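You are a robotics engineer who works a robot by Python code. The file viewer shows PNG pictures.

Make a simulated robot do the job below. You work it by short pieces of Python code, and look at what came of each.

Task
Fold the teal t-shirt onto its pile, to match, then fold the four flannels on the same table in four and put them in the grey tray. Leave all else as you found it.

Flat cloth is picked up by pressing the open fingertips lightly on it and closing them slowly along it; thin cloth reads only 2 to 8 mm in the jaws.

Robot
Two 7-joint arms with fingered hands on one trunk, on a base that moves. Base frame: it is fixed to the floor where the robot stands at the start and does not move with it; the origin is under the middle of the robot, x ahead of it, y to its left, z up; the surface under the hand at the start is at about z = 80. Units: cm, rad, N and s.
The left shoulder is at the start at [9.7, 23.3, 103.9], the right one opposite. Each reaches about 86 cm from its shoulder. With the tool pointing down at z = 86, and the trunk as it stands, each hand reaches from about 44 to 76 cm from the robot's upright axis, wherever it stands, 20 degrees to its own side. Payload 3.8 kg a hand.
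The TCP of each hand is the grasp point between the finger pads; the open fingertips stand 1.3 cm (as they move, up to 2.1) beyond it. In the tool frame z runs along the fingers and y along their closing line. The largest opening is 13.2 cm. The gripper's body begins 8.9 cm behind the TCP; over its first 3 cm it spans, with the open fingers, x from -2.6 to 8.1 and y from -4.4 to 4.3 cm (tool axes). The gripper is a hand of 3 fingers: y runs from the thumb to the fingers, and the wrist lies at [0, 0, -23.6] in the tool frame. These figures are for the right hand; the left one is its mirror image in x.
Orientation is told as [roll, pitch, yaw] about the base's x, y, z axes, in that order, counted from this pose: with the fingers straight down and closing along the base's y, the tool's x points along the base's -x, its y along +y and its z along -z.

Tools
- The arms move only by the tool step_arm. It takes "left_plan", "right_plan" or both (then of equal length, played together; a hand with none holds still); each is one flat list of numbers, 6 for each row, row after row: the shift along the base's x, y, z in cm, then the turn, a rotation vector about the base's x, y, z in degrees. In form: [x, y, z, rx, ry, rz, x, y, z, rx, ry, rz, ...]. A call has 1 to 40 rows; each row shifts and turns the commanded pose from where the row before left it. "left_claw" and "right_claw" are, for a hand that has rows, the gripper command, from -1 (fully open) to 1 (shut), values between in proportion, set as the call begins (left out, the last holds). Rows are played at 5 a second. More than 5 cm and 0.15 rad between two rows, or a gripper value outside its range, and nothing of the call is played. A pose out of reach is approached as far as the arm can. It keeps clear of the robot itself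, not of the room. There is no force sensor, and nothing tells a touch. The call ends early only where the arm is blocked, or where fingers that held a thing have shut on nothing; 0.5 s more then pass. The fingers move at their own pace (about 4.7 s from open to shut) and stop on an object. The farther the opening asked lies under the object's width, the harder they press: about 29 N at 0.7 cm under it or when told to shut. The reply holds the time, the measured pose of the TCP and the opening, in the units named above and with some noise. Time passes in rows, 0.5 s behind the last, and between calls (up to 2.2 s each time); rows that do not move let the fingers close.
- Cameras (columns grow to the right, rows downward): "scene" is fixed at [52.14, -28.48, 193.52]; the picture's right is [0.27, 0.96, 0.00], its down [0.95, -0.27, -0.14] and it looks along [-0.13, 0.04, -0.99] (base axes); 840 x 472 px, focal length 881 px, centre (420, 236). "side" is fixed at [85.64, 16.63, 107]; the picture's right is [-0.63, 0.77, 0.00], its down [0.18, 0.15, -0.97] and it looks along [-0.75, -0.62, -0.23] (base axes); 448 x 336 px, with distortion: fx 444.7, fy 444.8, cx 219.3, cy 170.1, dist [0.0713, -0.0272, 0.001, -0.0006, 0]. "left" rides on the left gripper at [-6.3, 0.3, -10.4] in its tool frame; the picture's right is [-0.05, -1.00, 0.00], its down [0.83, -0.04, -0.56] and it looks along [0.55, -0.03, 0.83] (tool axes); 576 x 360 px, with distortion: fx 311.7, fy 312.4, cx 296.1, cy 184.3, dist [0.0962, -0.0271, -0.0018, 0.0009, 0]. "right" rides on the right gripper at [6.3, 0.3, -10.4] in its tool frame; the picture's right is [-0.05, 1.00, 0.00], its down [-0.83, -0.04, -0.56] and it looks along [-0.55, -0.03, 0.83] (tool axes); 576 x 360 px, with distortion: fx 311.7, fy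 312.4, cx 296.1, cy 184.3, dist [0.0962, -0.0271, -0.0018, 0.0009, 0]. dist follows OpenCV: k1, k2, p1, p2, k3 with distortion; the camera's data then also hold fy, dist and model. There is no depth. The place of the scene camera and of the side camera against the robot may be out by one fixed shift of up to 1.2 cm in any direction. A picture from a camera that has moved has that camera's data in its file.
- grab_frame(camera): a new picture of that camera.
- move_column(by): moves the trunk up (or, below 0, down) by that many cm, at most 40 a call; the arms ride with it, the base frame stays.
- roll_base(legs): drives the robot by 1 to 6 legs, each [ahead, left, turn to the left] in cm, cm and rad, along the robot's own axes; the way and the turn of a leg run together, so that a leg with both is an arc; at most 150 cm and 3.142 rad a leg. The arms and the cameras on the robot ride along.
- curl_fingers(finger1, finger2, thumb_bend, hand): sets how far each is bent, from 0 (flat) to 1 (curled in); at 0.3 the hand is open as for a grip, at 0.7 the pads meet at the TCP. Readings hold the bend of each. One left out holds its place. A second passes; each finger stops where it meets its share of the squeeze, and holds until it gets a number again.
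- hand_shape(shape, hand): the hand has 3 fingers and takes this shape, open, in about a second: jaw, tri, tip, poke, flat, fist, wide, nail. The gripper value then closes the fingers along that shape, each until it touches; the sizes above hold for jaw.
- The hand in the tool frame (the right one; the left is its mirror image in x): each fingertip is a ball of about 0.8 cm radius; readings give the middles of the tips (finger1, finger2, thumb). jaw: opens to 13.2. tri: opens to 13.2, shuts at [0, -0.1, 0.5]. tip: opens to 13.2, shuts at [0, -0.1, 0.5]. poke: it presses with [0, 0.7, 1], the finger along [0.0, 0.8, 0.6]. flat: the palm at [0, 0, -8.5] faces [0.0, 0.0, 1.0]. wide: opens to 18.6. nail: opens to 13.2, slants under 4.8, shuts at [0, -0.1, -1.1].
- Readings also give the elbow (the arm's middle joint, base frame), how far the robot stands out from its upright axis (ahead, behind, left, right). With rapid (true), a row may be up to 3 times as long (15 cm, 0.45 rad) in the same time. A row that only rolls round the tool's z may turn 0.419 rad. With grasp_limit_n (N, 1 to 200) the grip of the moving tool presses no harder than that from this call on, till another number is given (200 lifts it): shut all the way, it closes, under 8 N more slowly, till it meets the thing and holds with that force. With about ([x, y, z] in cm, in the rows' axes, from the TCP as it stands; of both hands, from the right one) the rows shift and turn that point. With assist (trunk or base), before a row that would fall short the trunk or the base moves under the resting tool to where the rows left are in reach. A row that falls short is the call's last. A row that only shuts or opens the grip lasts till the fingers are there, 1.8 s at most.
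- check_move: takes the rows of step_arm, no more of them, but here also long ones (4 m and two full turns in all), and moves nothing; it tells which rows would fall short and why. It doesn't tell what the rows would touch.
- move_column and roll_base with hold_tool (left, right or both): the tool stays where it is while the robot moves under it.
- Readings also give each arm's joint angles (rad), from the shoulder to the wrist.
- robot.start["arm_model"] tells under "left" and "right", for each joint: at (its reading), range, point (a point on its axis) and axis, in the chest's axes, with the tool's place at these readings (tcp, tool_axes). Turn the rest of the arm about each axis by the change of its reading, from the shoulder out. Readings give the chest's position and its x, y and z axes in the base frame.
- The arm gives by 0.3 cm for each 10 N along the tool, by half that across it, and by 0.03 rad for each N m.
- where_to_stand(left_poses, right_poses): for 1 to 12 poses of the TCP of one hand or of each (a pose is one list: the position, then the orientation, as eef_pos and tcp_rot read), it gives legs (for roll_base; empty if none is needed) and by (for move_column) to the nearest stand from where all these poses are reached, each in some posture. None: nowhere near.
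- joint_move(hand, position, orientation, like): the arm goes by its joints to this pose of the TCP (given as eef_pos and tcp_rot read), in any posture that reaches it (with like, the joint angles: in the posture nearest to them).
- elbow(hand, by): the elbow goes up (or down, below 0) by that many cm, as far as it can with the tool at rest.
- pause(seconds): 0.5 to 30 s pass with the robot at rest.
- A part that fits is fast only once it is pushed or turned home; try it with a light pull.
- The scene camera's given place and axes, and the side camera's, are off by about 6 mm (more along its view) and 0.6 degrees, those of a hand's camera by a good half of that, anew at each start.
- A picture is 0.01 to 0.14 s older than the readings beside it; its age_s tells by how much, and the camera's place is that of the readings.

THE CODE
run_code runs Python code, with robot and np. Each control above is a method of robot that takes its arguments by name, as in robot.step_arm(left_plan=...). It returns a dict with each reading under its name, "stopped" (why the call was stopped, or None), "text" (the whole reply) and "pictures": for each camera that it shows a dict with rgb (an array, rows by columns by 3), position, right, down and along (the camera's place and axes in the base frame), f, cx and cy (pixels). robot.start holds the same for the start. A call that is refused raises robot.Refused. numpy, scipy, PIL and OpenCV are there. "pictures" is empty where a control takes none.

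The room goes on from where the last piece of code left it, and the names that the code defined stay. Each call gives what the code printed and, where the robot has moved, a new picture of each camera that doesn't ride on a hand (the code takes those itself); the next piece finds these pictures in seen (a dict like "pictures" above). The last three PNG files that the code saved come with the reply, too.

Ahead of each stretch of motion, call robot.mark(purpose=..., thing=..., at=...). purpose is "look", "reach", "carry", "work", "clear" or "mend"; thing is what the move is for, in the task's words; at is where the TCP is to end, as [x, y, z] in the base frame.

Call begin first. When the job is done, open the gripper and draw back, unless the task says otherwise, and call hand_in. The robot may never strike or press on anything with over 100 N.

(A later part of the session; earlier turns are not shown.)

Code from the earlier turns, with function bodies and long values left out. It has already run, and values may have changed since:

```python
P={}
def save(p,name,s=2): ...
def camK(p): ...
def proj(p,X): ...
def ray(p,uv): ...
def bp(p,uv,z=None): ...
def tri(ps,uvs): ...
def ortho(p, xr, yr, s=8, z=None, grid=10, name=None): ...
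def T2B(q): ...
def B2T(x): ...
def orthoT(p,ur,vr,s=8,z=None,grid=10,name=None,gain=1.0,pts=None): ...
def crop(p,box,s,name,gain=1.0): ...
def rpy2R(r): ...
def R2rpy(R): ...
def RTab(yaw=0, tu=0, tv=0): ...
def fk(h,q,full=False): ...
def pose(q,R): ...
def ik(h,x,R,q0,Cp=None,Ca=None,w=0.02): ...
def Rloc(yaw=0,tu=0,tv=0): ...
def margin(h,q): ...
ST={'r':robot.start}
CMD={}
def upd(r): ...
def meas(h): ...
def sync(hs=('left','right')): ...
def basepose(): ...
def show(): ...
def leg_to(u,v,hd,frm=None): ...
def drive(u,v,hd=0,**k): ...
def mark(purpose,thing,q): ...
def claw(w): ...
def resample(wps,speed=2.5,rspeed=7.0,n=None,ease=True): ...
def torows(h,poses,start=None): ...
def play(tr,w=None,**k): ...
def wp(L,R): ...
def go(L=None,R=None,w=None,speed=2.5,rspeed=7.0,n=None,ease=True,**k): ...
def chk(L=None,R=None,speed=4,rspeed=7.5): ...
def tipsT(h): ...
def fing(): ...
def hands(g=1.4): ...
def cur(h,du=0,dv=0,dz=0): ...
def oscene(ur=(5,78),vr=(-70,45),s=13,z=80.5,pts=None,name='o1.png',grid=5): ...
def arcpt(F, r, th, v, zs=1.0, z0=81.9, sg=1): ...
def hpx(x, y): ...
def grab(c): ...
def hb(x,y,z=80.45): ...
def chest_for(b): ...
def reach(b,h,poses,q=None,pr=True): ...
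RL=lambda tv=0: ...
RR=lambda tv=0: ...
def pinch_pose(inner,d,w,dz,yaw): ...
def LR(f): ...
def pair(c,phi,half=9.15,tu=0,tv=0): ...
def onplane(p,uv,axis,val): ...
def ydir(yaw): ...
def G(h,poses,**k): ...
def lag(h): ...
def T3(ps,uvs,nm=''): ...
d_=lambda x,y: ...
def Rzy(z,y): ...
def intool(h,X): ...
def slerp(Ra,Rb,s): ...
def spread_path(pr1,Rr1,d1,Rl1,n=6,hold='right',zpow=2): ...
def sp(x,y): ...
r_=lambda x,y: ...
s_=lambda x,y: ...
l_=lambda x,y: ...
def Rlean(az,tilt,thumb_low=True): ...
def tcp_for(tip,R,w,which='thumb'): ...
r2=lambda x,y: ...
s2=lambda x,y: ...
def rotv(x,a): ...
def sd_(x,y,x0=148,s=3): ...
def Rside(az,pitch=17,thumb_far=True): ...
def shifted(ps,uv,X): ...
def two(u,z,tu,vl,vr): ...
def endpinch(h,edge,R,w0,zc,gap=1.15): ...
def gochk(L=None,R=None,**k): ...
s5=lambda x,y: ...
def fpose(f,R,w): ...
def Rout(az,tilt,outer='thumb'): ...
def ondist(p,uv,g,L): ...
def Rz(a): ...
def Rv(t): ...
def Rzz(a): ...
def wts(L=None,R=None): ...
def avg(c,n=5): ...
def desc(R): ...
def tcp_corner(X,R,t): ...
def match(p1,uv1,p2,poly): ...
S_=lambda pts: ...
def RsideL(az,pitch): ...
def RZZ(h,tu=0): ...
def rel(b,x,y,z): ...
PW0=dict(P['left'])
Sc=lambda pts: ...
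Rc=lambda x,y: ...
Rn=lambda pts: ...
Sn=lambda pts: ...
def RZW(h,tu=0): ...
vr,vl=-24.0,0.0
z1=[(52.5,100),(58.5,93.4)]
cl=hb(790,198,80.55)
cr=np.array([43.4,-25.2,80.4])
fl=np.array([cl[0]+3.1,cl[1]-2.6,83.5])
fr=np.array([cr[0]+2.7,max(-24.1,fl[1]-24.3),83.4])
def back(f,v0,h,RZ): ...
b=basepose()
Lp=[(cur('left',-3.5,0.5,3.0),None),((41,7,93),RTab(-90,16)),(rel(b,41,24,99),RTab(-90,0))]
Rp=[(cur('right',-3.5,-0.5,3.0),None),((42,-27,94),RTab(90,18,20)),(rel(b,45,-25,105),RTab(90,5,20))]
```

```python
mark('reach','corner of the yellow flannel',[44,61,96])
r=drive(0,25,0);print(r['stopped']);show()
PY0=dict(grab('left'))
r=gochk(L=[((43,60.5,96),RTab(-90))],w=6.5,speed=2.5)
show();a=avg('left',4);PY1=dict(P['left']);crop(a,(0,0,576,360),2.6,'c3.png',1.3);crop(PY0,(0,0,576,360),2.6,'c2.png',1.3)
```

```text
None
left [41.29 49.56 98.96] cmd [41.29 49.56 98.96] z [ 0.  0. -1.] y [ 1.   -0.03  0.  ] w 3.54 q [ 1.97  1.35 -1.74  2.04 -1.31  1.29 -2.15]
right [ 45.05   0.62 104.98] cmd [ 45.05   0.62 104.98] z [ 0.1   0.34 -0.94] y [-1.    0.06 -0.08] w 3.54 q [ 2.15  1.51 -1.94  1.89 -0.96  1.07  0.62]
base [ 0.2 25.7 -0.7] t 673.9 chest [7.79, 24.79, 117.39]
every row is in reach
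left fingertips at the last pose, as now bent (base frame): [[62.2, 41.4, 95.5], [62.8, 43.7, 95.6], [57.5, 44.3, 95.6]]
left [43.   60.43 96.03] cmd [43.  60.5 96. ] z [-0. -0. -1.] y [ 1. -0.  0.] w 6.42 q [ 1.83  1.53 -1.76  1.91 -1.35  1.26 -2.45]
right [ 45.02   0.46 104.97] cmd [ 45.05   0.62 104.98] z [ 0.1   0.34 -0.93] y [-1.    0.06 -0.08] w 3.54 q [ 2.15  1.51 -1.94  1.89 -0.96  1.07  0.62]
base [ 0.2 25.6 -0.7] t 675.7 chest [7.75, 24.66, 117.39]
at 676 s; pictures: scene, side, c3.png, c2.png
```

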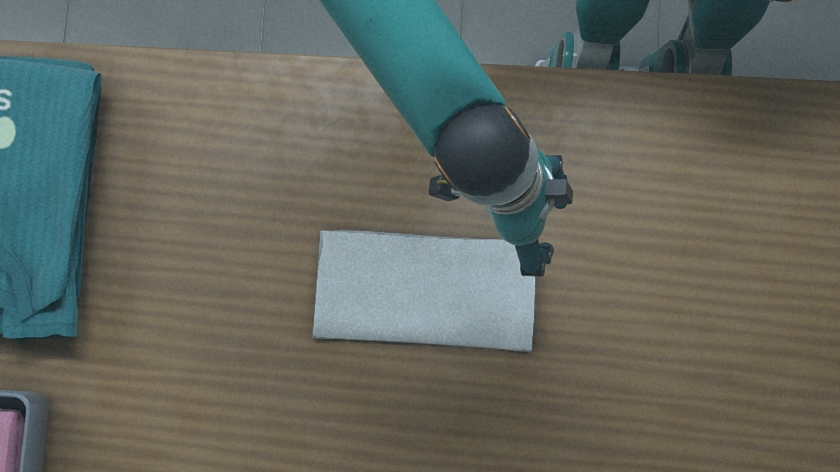

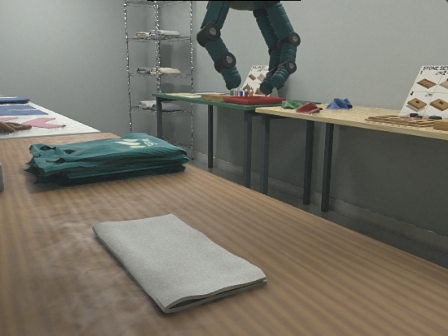

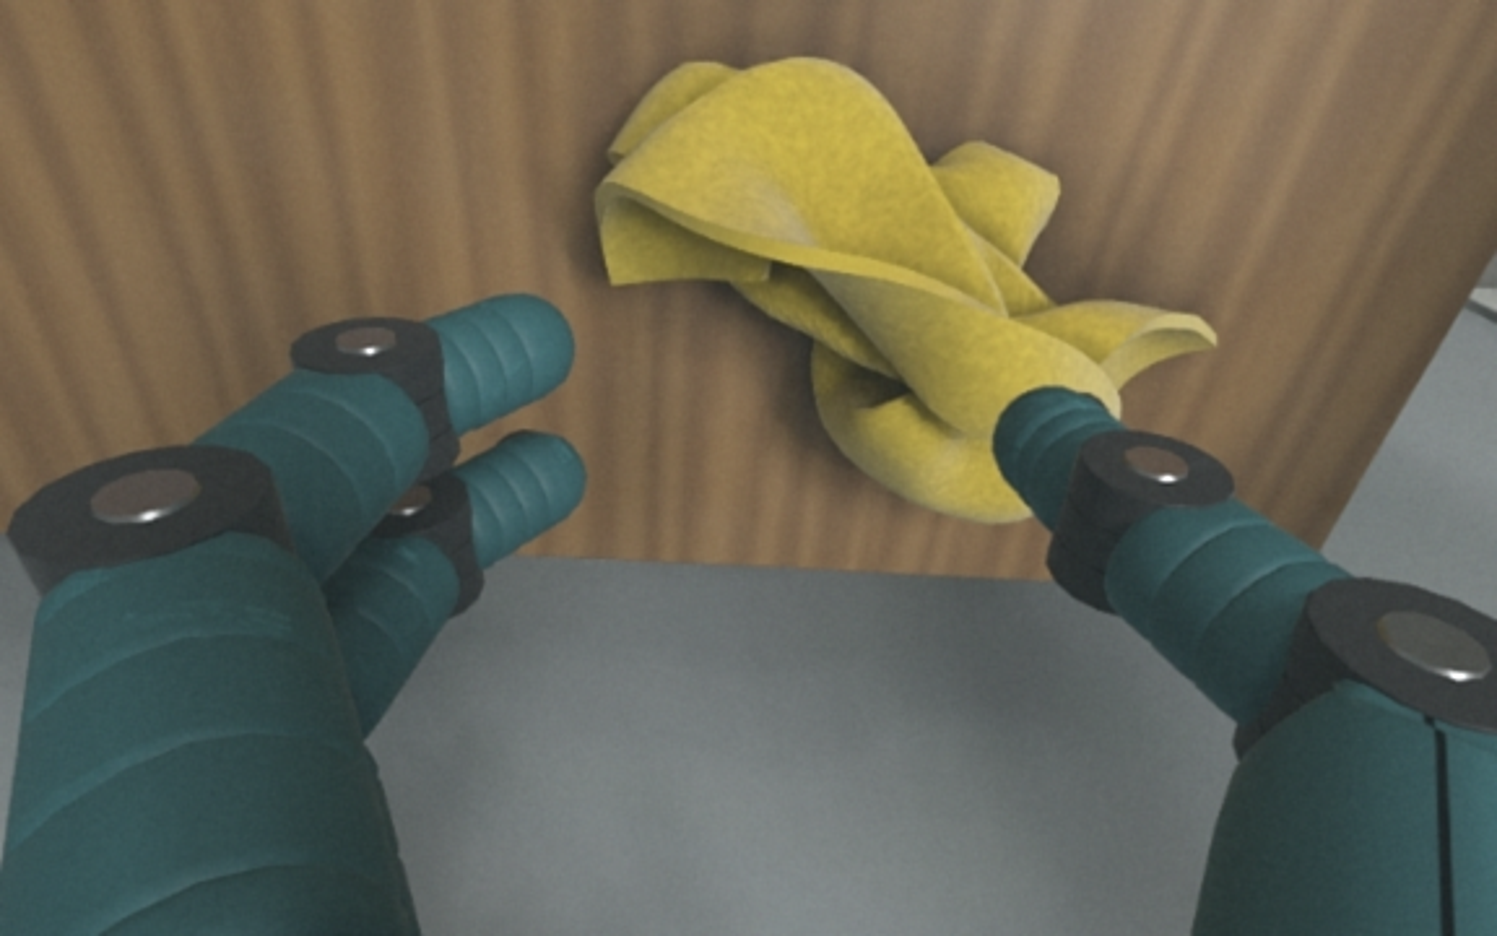

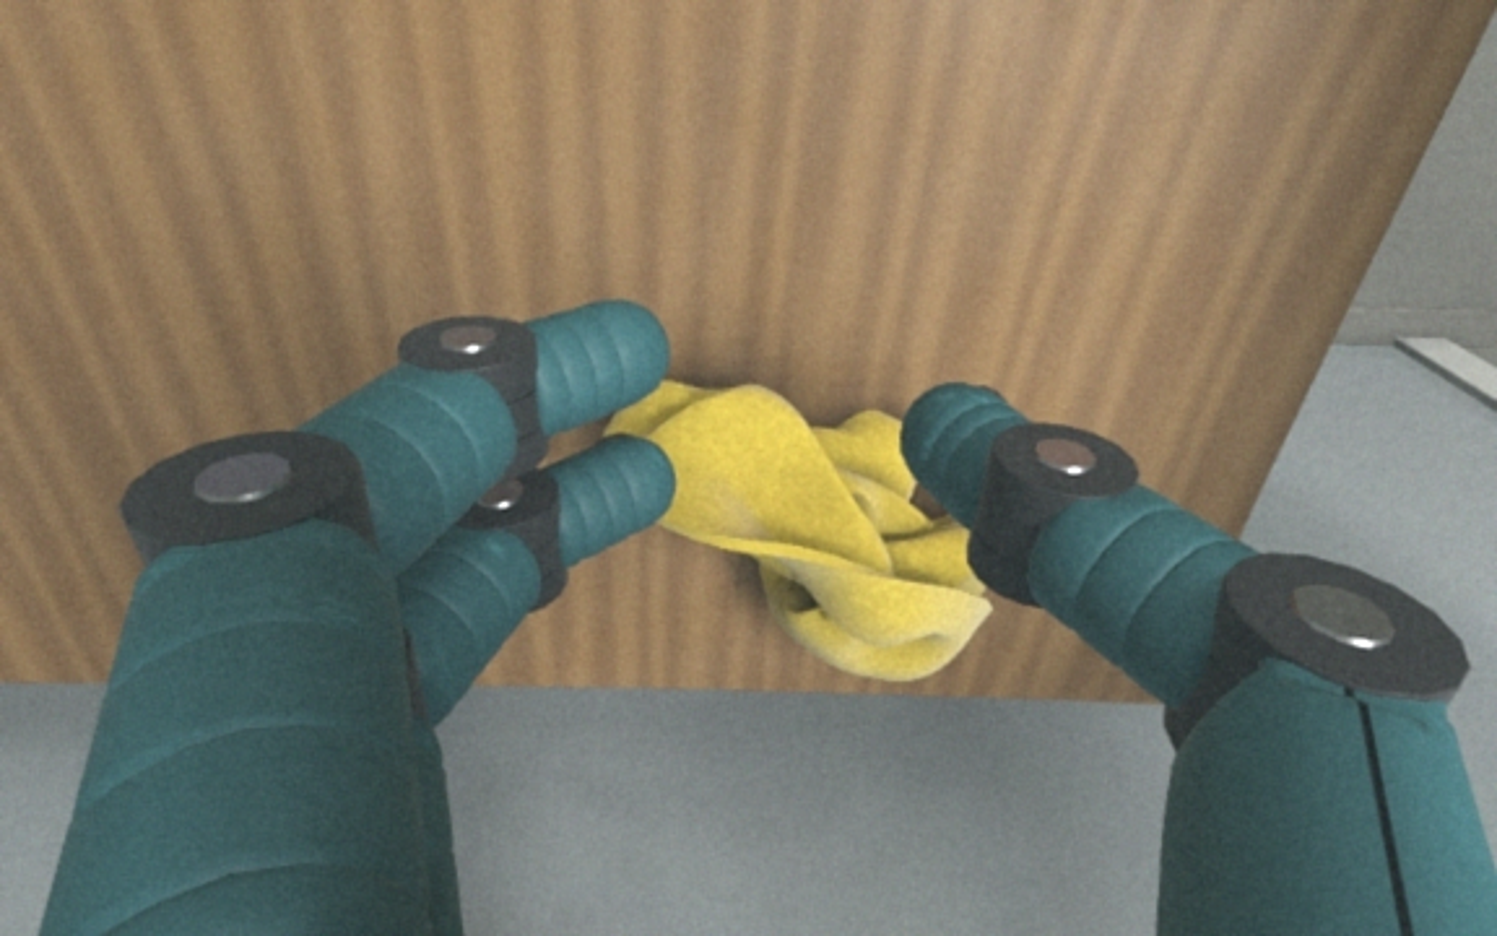

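```python
crop(a,(220,10,480,210),5.5,'c3.png',1.4)
W_=lambda x,y:(295+x/6-.5,60+y/6-.5)
Y_=lambda x,y:(x/2.6-.5,y/2.6-.5)
for nm,w_,y_ in (('cornerA',(106,473),(612,284)),('tipB',(1186,588),(1216,342)),('tipB hump',(1140,545),(1190,316)),('archtop',(160,328),(605,188)),('lobeC',(914,300),(1059,182)),('edge mid',(520,455),(810,250)),('notch',(410,470),(770,272))):
    T3([PW0,PY1],[W_(*w_),Y_(*y_)],nm)
```

```text
cornerA [47.6 63.1 82.7] [0. 0.]
tipB [28.1 64.9 81. ] [0.01 0.01]
tipB hump [29.4 64.  81.3] [0.03 0.03]
archtop [47.3 59.9 84.7] [0.02 0.02]
lobeC [34.2 60.3 80.1] [0. 0.]
edge mid [42.  60.7 86.3] [0.05 0.05]
notch [43.  62.1 84.1] [0.04 0.04]
at 676 s; pictures: c3.png
```

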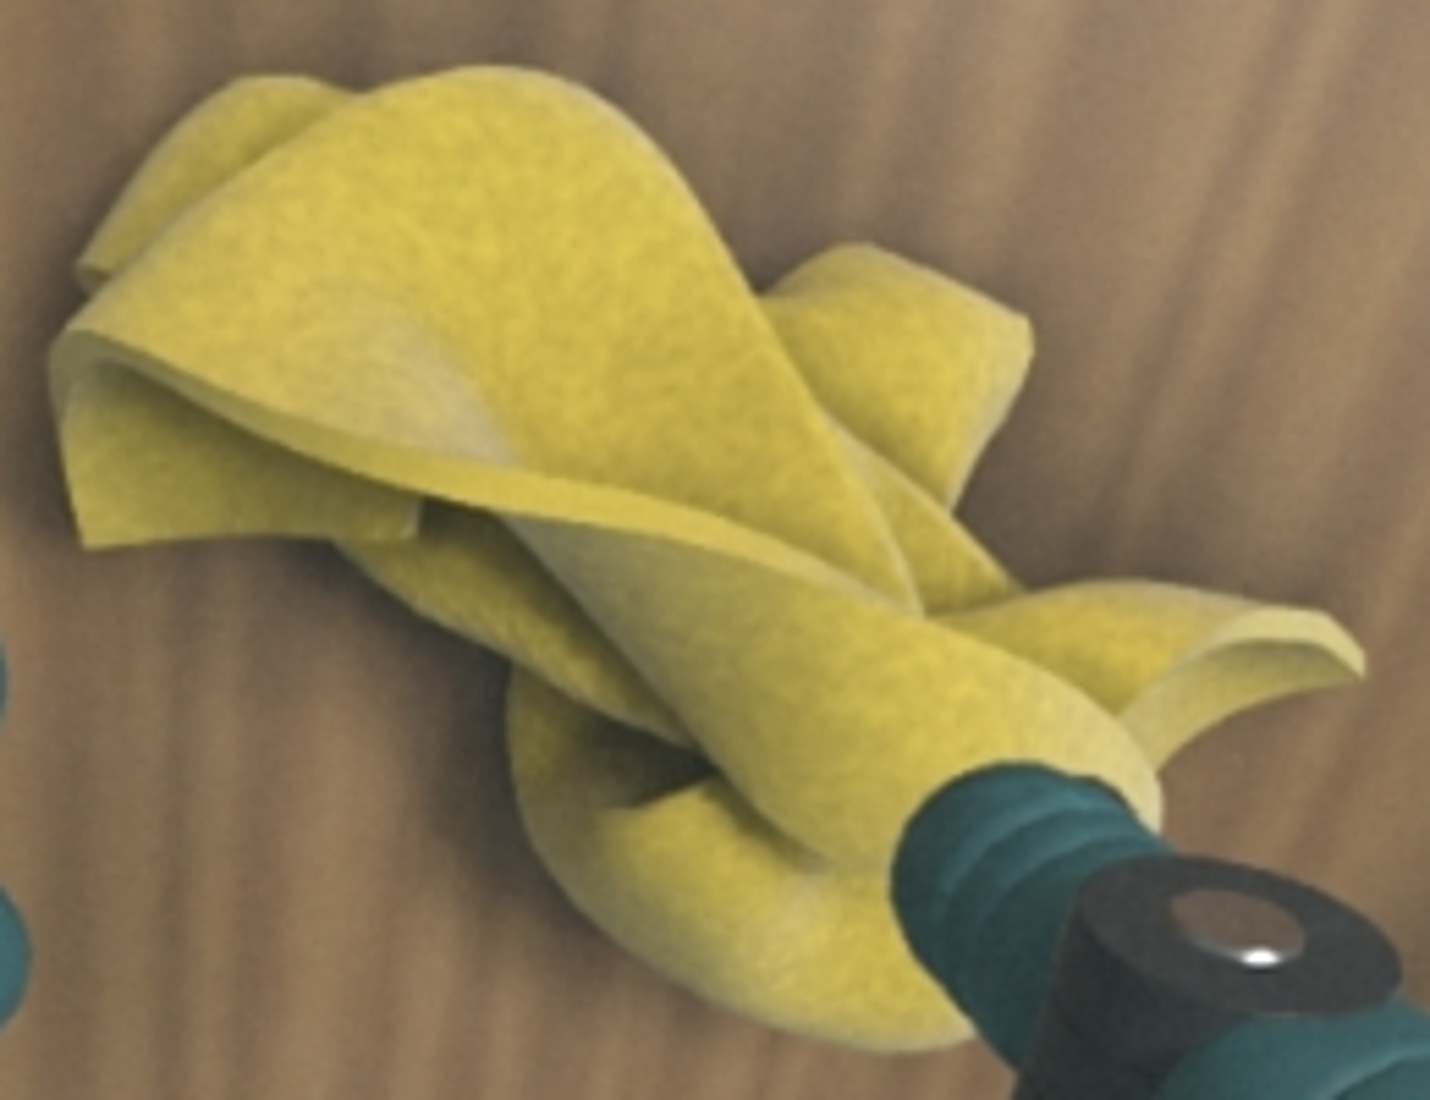

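```python
Ry=Rout(68,35,'fingers');print(desc(Ry))
out=np.array([np.cos(np.radians(68)),np.sin(np.radians(68)),0])
Tt=np.array([45.9,60.9,83.55]);wy=2.6
g0=tcp_for(Tt,Ry,wy,'thumb');g1=tcp_for(Tt,Ry,0.1,'thumb');print(g0,g1)
hov=g0+out*1.4+[0,0,4.0]
pl,Rl=CMD['left']
print(chk(L=[(hov,Ry),(g0+out*1.3,Ry),(g0,Ry),(g1,Ry)])['text'][:0])
reach(basepose(),'left',[(hov,Ry),(g0+out*1.3,Ry),(g1,Ry)],q=np.array(ST['r']['left_joint angles'])+[0,0,0,0,0,0,1.2])
```

```text
x[-0.93  0.37 -0.  ] y[ 0.31  0.76 -0.57] z[-0.21 -0.53 -0.82]
[46.64109497 62.73427442 82.7141079 ] [46.25752027 61.78489373 83.43107845]
every row is in reach
left fingertips at the last pose, as now bent (base frame): [[66.4, 45.1, 80.8], [64.6, 46.7, 80.8], [61.2, 40.9, 85.5]]

l [47. 64. 87.] err 0.00 marg 0.60 [ 1.39  1.26 -1.64  1.04 -0.67  1.41 -2.12] elbow [ 25.  74. 118.]
l [47. 64. 83.] err 0.00 marg 0.64 [ 1.32  1.19 -1.64  0.97 -0.66  1.37 -2.17] elbow [ 26.  73. 115.]
l [46. 62. 83.] err 0.00 marg 0.70 [ 1.34  1.24 -1.65  1.12 -0.67  1.3  -2.09] elbow [ 25.  74. 117.]
at 676 s; pictures: scene, side
```

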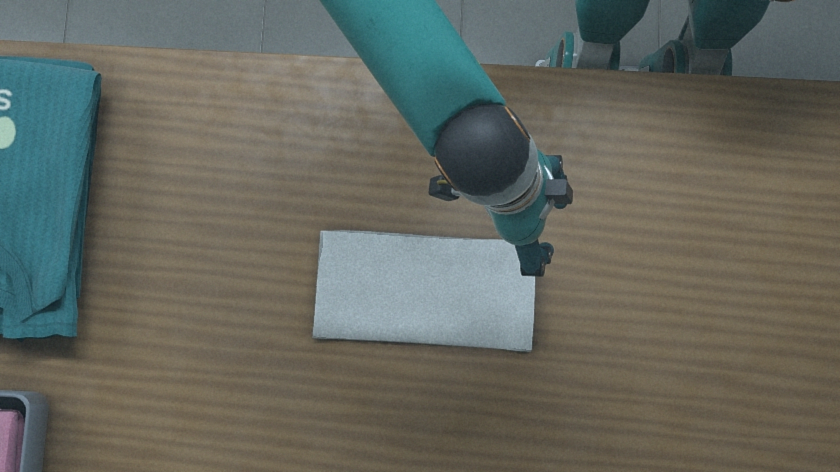

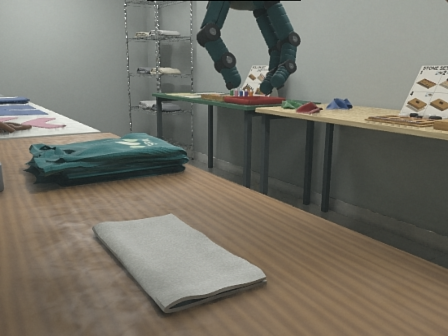

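```python
r=gochk(L=[((46,63.5,91.5),slerp(Rl,Ry,.65)),(hov+[0,0,0.6],Ry)],w=wy,speed=2.0,rspeed=6.5)
show();print(B2T(np.array(r['left_elbow'])));print(tipsT('left'))
a=avg('left',4);PY2=dict(P['left']);crop(a,(100,0,500,280),3.5,'c3.png',1.5)
for nm,X in (('A',[47.6,63.1,82.7]),('arch',[47.3,59.9,84.7]),('T',[45.9,60.9,82.7])):
    uv=proj(PY2,T2B(np.array([X])))[0];print(nm,((uv[0]-100)*3.5).round(),(uv[1]*3.5).round())
```

```text
every row is in reach
left fingertips at the last pose, as now bent (base frame): [[68.0, 46.9, 84.6], [66.2, 48.5, 84.6], [62.8, 42.7, 89.4]]
left [47.13 63.91 87.35] cmd [47.17 64.03 87.31] z [-0.22 -0.53 -0.82] y [ 0.3   0.76 -0.58] w 2.76 q [ 1.48  1.26 -1.8   1.05 -0.58  1.39 -2.15]
right [ 45.02   0.46 104.98] cmd [ 45.05   0.62 104.98] z [ 0.1   0.34 -0.93] y [-1.    0.06 -0.08] w 3.54 q [ 2.15  1.51 -1.94  1.89 -0.96  1.07  0.62]
base [ 0.2 25.6 -0.7] t 679.1 chest [7.75, 24.66, 117.39]
[ 25.40835374  73.73137568 119.38      ]
[[48.75956728 64.73471153 85.76237356]
 [46.51482555 65.66600909 85.71633621]
 [46.27571828 62.03304169 88.322056  ]]
A 533.0 384.0
arch 807.0 327.0
T 689.0 403.0
at 679 s; pictures: scene, side, c3.png
```

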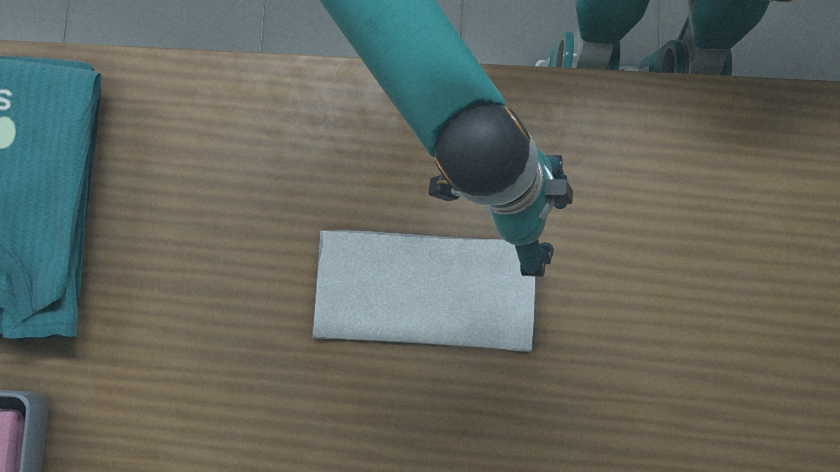

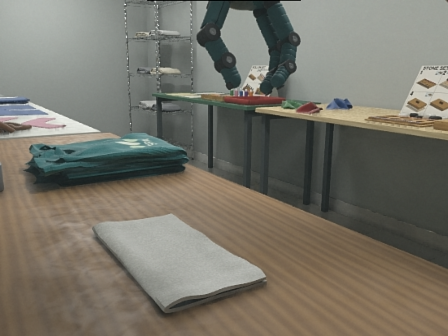

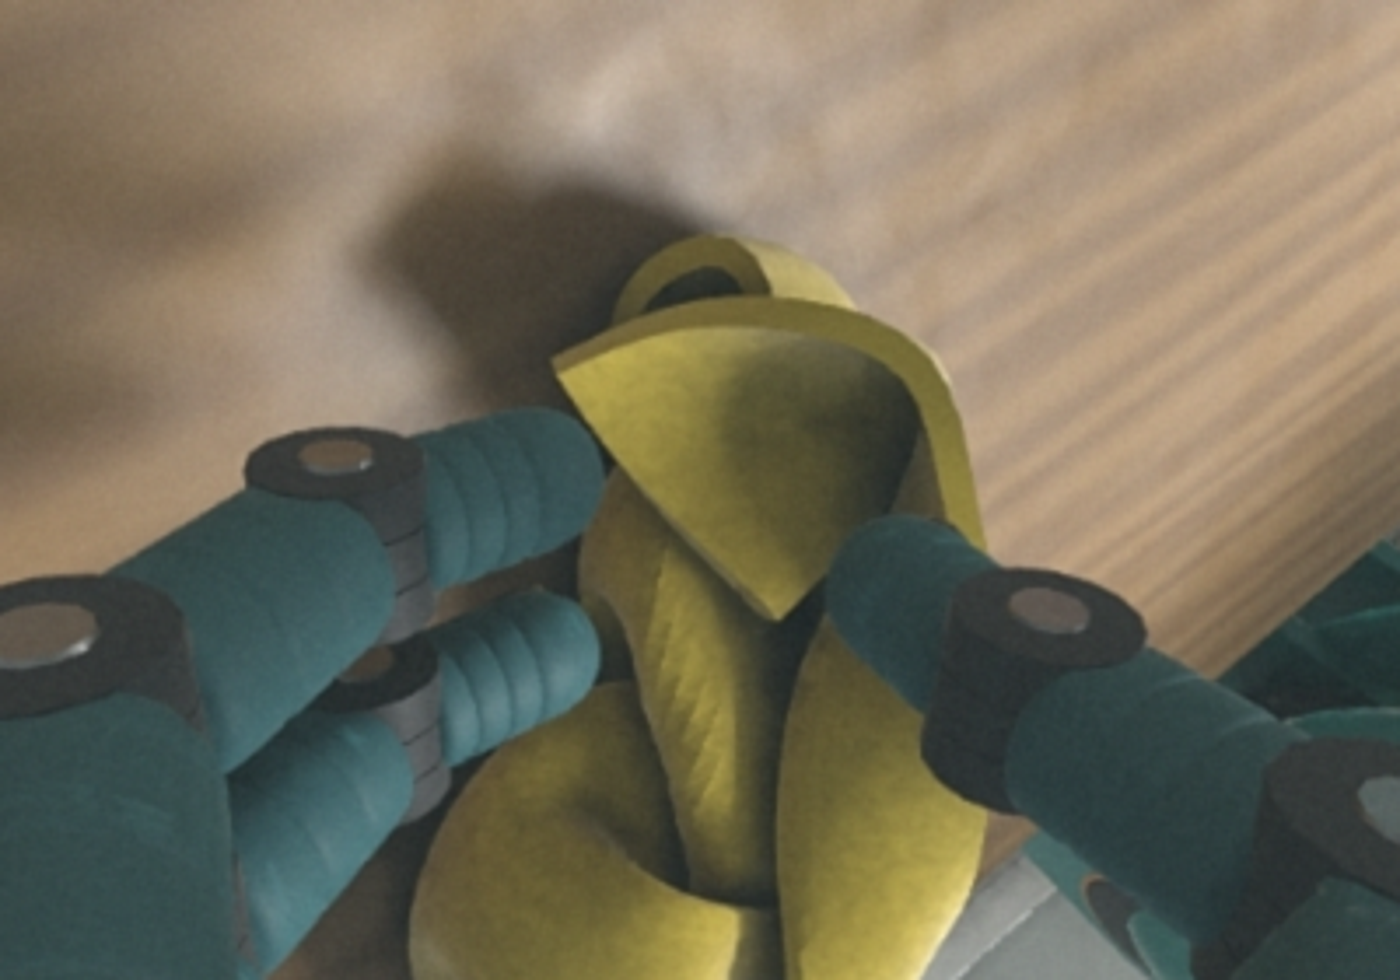

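```python
Z_=lambda x,y:(100+x/3.5-.5,y/3.5-.5)
Y2=lambda x,y:(220+x/5.5-.5,10+y/5.5-.5)
A=T3([PY1,PY2],[Y2(85,548),Z_(557,372)],'A')
N=T3([PY1,PY2],[Y2(413,540),Z_(778,621)],'notch')
arch=[Y2(*q) for q in [(85,548),(70,450),(62,380),(85,340),(150,365),(300,440),(430,475),(560,500)]]
for q in [(620,340),(700,315),(800,315),(900,355),(945,430),(968,530)]:
    e,X,m=match(PY2,Z_(*q),PY1,arch);print(q,round(e,2),X.round(1))
low=[Y2(*q) for q in [(335,542),(400,600),(500,655),(600,712),(690,748)]]
for q in [(620,620),(650,710),(680,830)]:
    e,X,m=match(PY2,Z_(*q),PY1,low);print('lower',q,round(e,2),X.round(1))
T3([PY1,PY2],[Y2(80,268),Z_(725,240)],'roll')
```

```text
A [47.7 62.9 83. ] [0.15 0.15]
notch [43.1 61.8 85. ] [0.18 0.18]
(620, 340) 0.0 [46.6 61.1 81.3]
(700, 315) 0.01 [47.2 60.4 82.8]
(800, 315) 0.24 [47.2 59.8 84.4]
(900, 355) 0.18 [47.  59.5 85.9]
(945, 430) 0.01 [46.9 60.1 87.3]
(968, 530) 0.02 [46.6 61.  88.5]
lower (620, 620) 0.0 [43.3 63.4 83. ]
lower (650, 710) 0.03 [42.  63.8 83.8]
lower (680, 830) 0.02 [40.1 64.5 84.7]
roll [47.6 59.5 82.3] [0.12 0.12]
at 679 s; pictures: none, as the robot has not moved
```

```python
Tt=np.array([46.05,60.95,84.35]);wy=2.76
g0=tcp_for(Tt,Ry,wy,'thumb');g1=tcp_for(Tt,Ry,0.1,'thumb');print(g0,g1)
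r=gochk(L=[(g0+out*1.3+[0,0,0.7],Ry),(g0,Ry)],speed=0.9)
show();print(tipsT('left'))
a=avg('left',3);crop(a,(100,0,500,280),3.5,'c3.png',1.6)
```

```text
[46.81564375 62.84503478 83.46822179] [46.40752027 61.83489373 84.23107845]
every row is in reach
left fingertips at the last pose, as now bent (base frame): [[66.3, 44.8, 81.9], [64.5, 46.3, 81.9], [63.1, 42.9, 84.5]]
left [46.82 62.73 83.51] cmd [46.82 62.85 83.47] z [-0.22 -0.53 -0.82] y [ 0.31  0.76 -0.57] w 2.76 q [ 1.41  1.21 -1.78  1.04 -0.58  1.32 -2.17]
right [ 45.02   0.47 104.97] cmd [ 45.05   0.62 104.98] z [ 0.1   0.34 -0.93] y [-1.    0.06 -0.08] w 3.54 q [ 2.15  1.51 -1.94  1.89 -0.96  1.07  0.62]
base [ 0.2 25.6 -0.7] t 681.0 chest [7.74, 24.66, 117.39]
[[48.45488358 63.55338827 81.92513536]
 [46.21204915 64.48927216 81.87914528]
 [45.96369731 60.85196931 84.47794296]]
at 681 s; pictures: scene, side, c3.png
```

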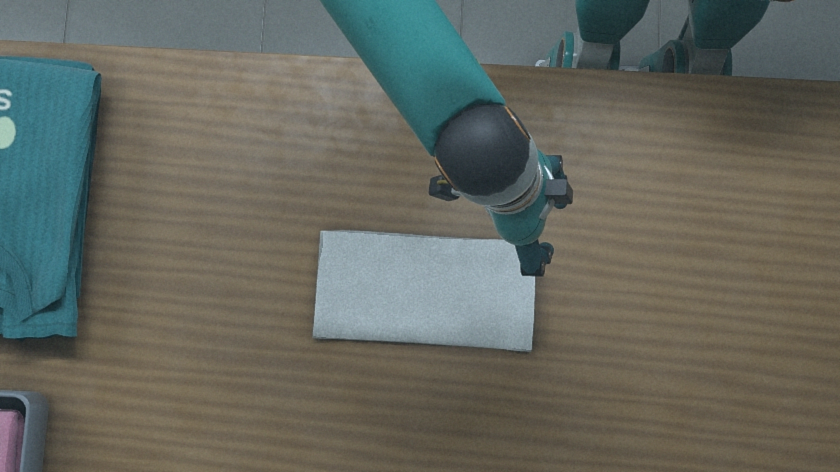

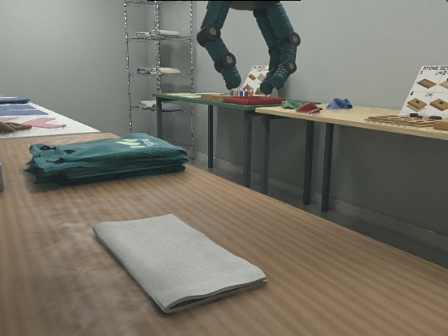

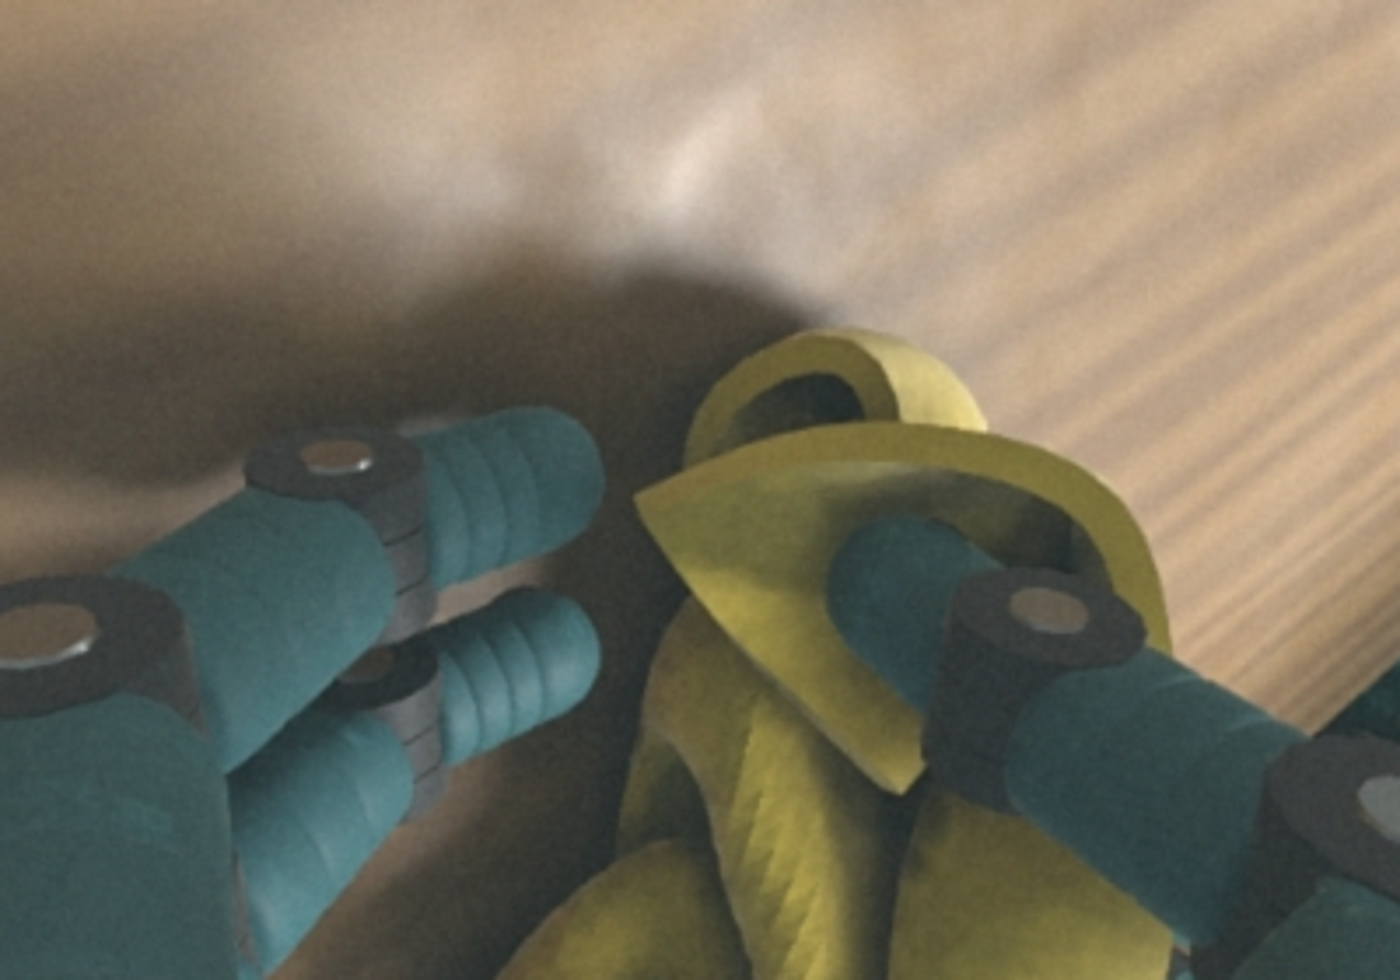

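```python
p0=cur('left');g1b=g1-out*0.15+[0,0,-0.1]
tr={'left':[(p0+(g1b-p0)*s,Ry) for s in (0.15,0.4,0.65,0.85,1,1,1,1)]}
r=play(tr,w=0)
show();crop(avg('left',2),(100,0,500,280),3,'c2.png',1.6)
mark('carry','yellow flannel',[46,45,123])
r=gochk(L=[(cur('left',0,0.5,7),Rout(68,28,'fingers'))],speed=1.5)
show();crop(avg('left',2),(100,0,500,280),3,'c3.png',1.6)
```

```text
left [46.34 61.62 84.2 ] cmd [46.35 61.7  84.13] z [-0.22 -0.53 -0.82] y [ 0.31  0.76 -0.57] w 0.0 q [ 1.43  1.24 -1.78  1.12 -0.59  1.28 -2.12]
right [ 45.02   0.47 104.97] cmd [ 45.05   0.62 104.98] z [ 0.1   0.34 -0.93] y [-1.    0.06 -0.08] w 3.54 q [ 2.15  1.51 -1.94  1.89 -0.96  1.07  0.62]
base [ 0.2 25.6 -0.7] t 683.2 chest [7.75, 24.66, 117.39]
every row is in reach
left fingertips at the last pose, as now bent (base frame): [[64.8, 43.3, 90.4], [62.8, 44.6, 91.0], [63.6, 43.8, 91.0]]
left [46.32 62.06 91.16] cmd [46.35 62.2  91.13] z [-0.18 -0.43 -0.88] y [ 0.33  0.82 -0.47] w 0.0 q [ 1.64  1.38 -1.85  1.34 -0.72  1.27 -1.94]
right [ 45.02   0.47 104.96] cmd [ 45.05   0.62 104.98] z [ 0.1   0.34 -0.93] y [-1.    0.06 -0.08] w 3.54 q [ 2.15  1.51 -1.94  1.88 -0.96  1.07  0.62]
base [ 0.2 25.6 -0.7] t 685.2 chest [7.73, 24.66, 117.41]
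at 685 s; pictures: scene, side, c2.png, c3.png
```

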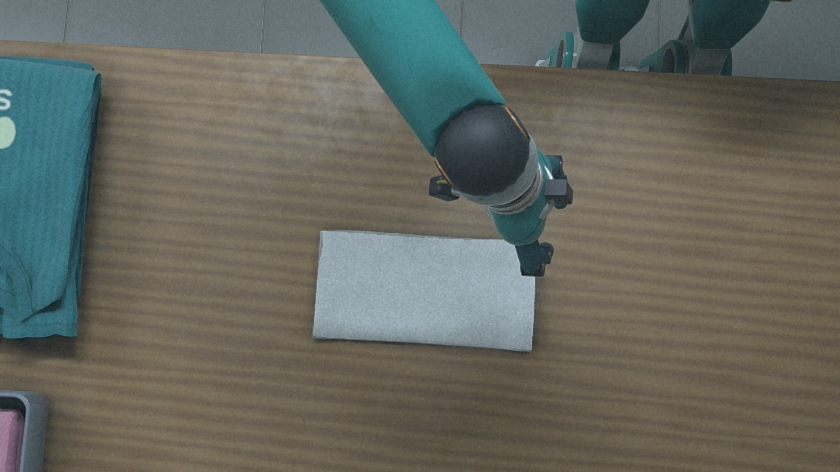

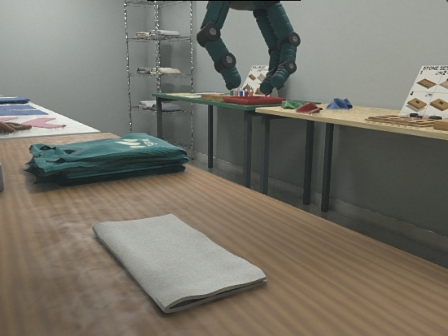

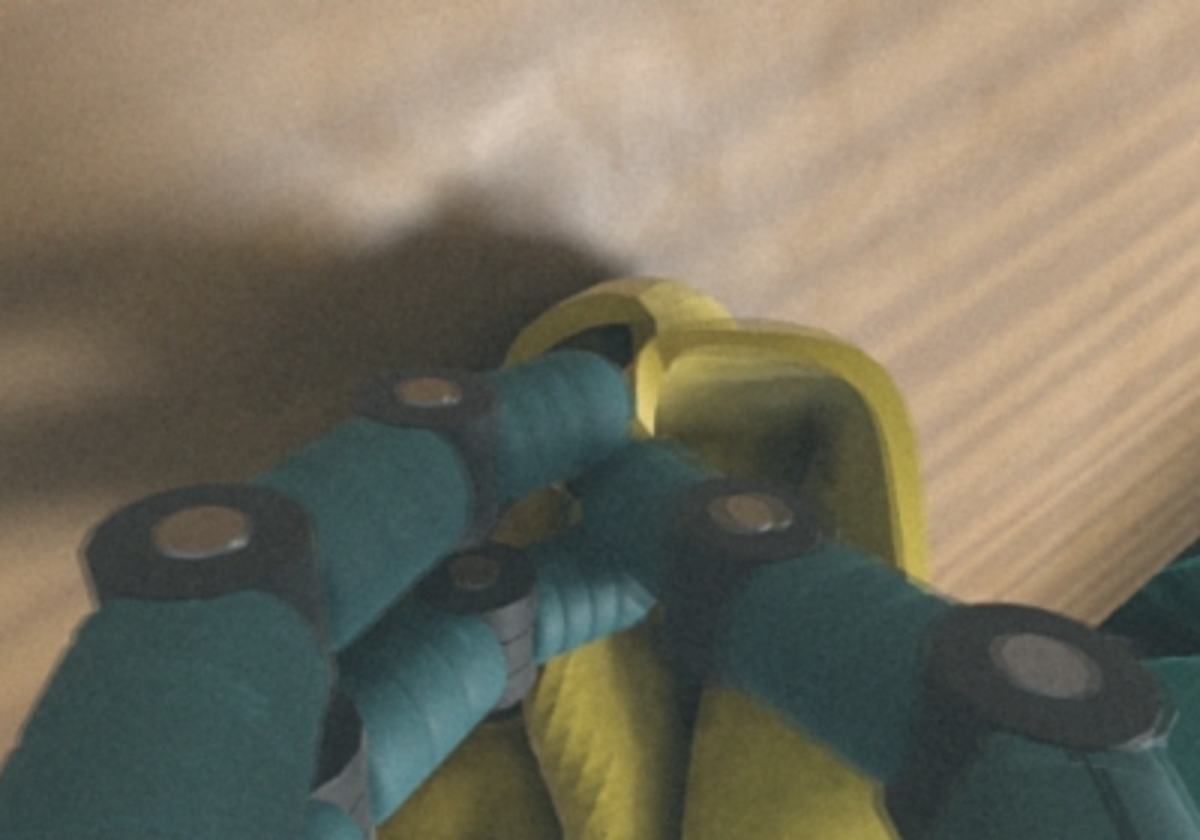

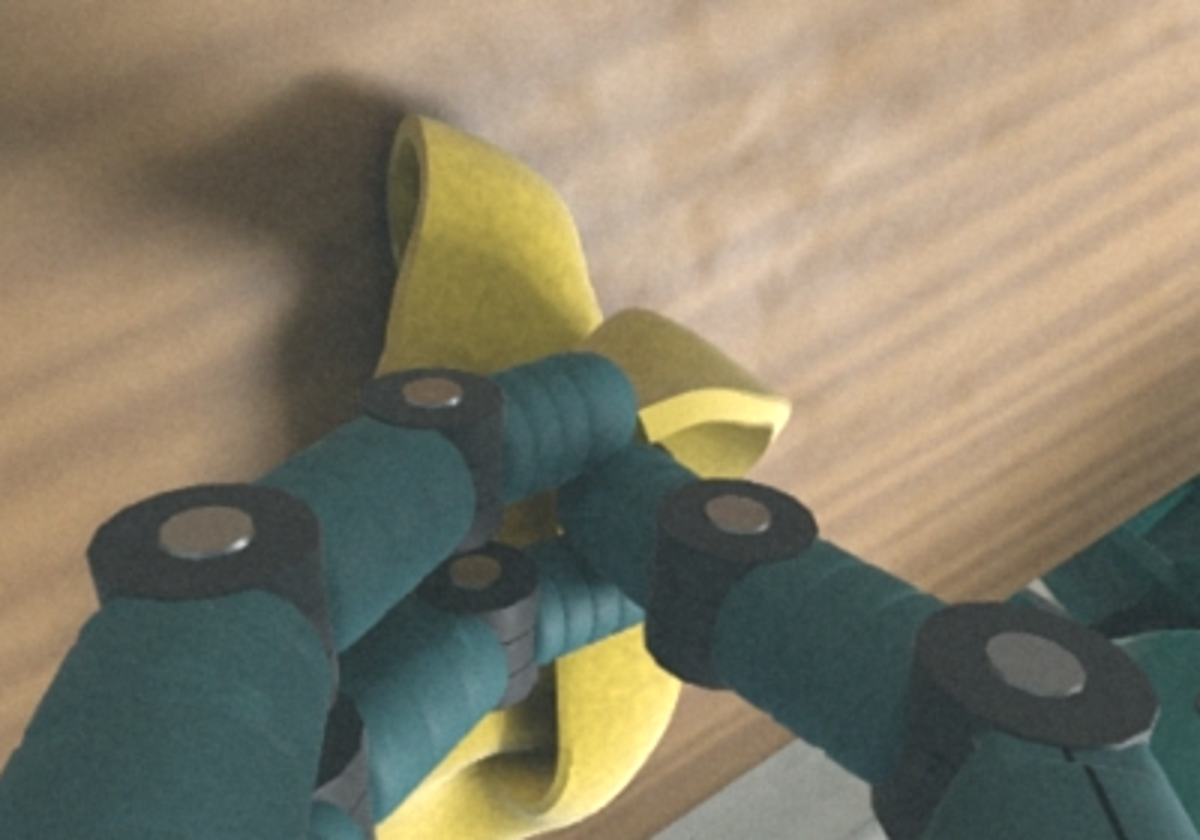

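```python
b=basepose()
RHy=RTab(-22)
r=gochk(L=[((46,60,100),Rout(68,14,'fingers')),((46,55,111),RHy)],speed=1.8)
show();crop(avg('left',1),(0,0,576,360),2.3,'c3.png',1.5)
```

```text
every row is in reach
left fingertips at the last pose, as now bent (base frame): [[62.4, 36.9, 110.5], [60.2, 38.0, 110.8], [61.0, 37.1, 110.8]]
left [ 45.99  54.89 111.05] cmd [ 46.  55. 111.] z [-0.  0. -1.] y [0.37 0.93 0.  ] w 0.0 q [ 2.21  1.38 -1.82  1.71 -1.1   1.53 -1.26]
right [ 45.02   0.47 104.95] cmd [ 45.05   0.62 104.98] z [ 0.1   0.34 -0.93] y [-1.    0.06 -0.08] w 3.54 q [ 2.14  1.5  -1.94  1.88 -0.96  1.07  0.62]
base [ 0.2 25.6 -0.7] t 688.8 chest [7.65, 24.7, 117.47]
at 689 s; pictures: scene, side, c3.png
```

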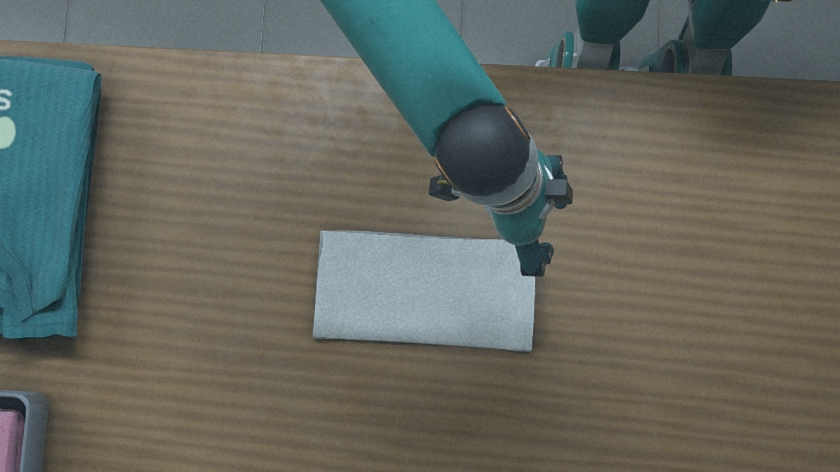

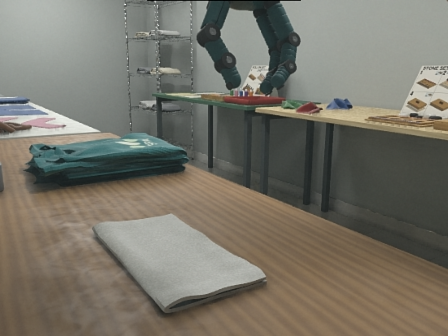

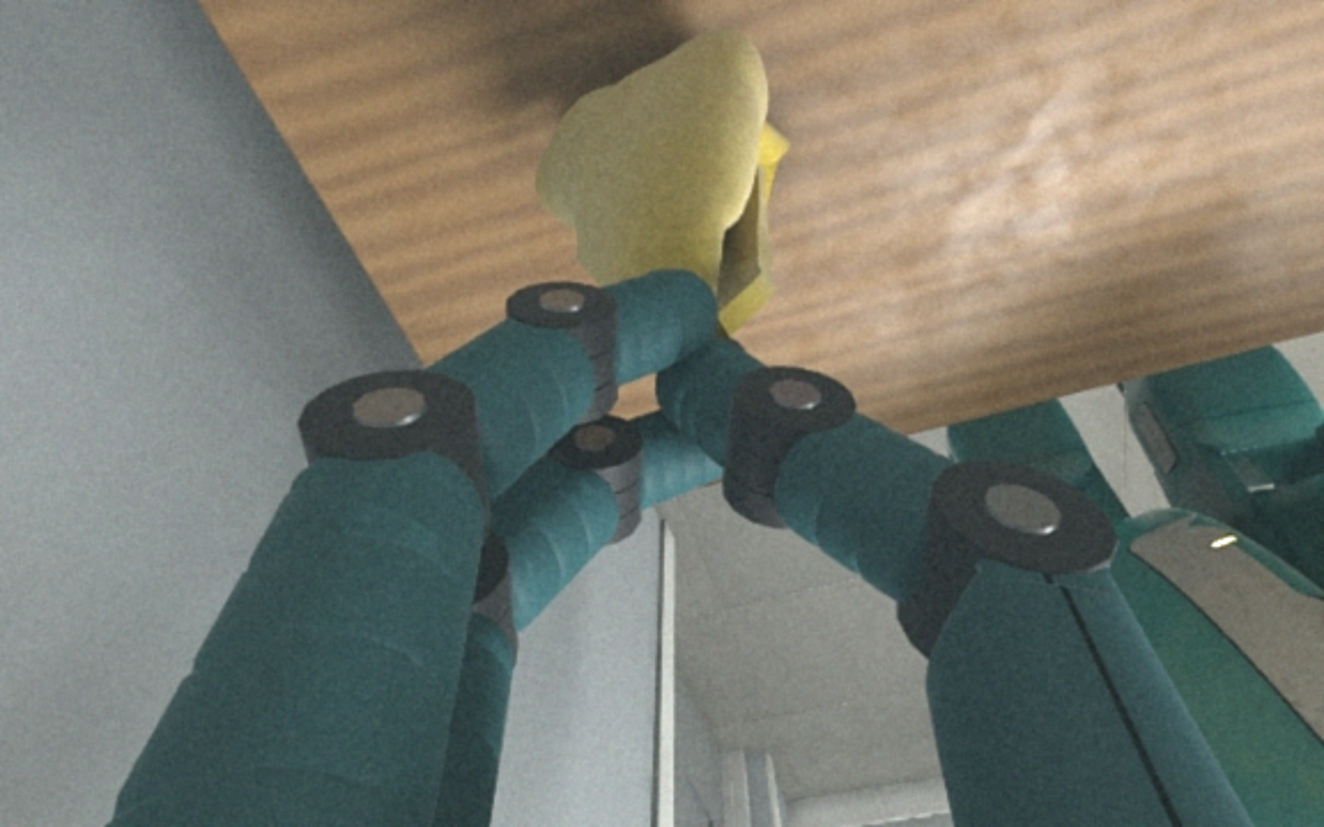

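```python
b=basepose()
r=gochk(L=[((46,49,119),RHy),(rel(b,45,15,124),RHy)],speed=2.0)
r=drive(0,5,0);print(r['stopped'])
upd(robot.pause(seconds=1.0))
show();hands(1.4);crop(grab('side'),(198,0,448,336),3,'c.png',1.5);crop(grab('scene'),(580,90,840,380),3.5,'c2.png',1.3)
```

```text
every row is in reach
left fingertips at the last pose, as now bent (base frame): [[57.0, 23.0, 123.4], [54.8, 24.1, 123.7], [55.7, 23.3, 123.7]]
None
left [ 45.03  19.65 124.01] cmd [ 45.02  19.82 123.99] z [-0.  0. -1.] y [0.36 0.93 0.  ] w 0.0 q [ 2.43  1.01 -1.71  1.42 -0.89  1.74 -1.07]
right [ 45.14 -19.88 104.97] cmd [ 45.15 -19.72 104.97] z [ 0.09  0.34 -0.93] y [-1.    0.05 -0.08] w 3.54 q [ 2.14  1.51 -1.94  1.88 -0.96  1.07  0.62]
base [0.1 5.3 0.3] t 697.2 chest [0.84, 5.02, 117.44]
at 699 s; pictures: scene, side, hands.png, c.png, c2.png
```

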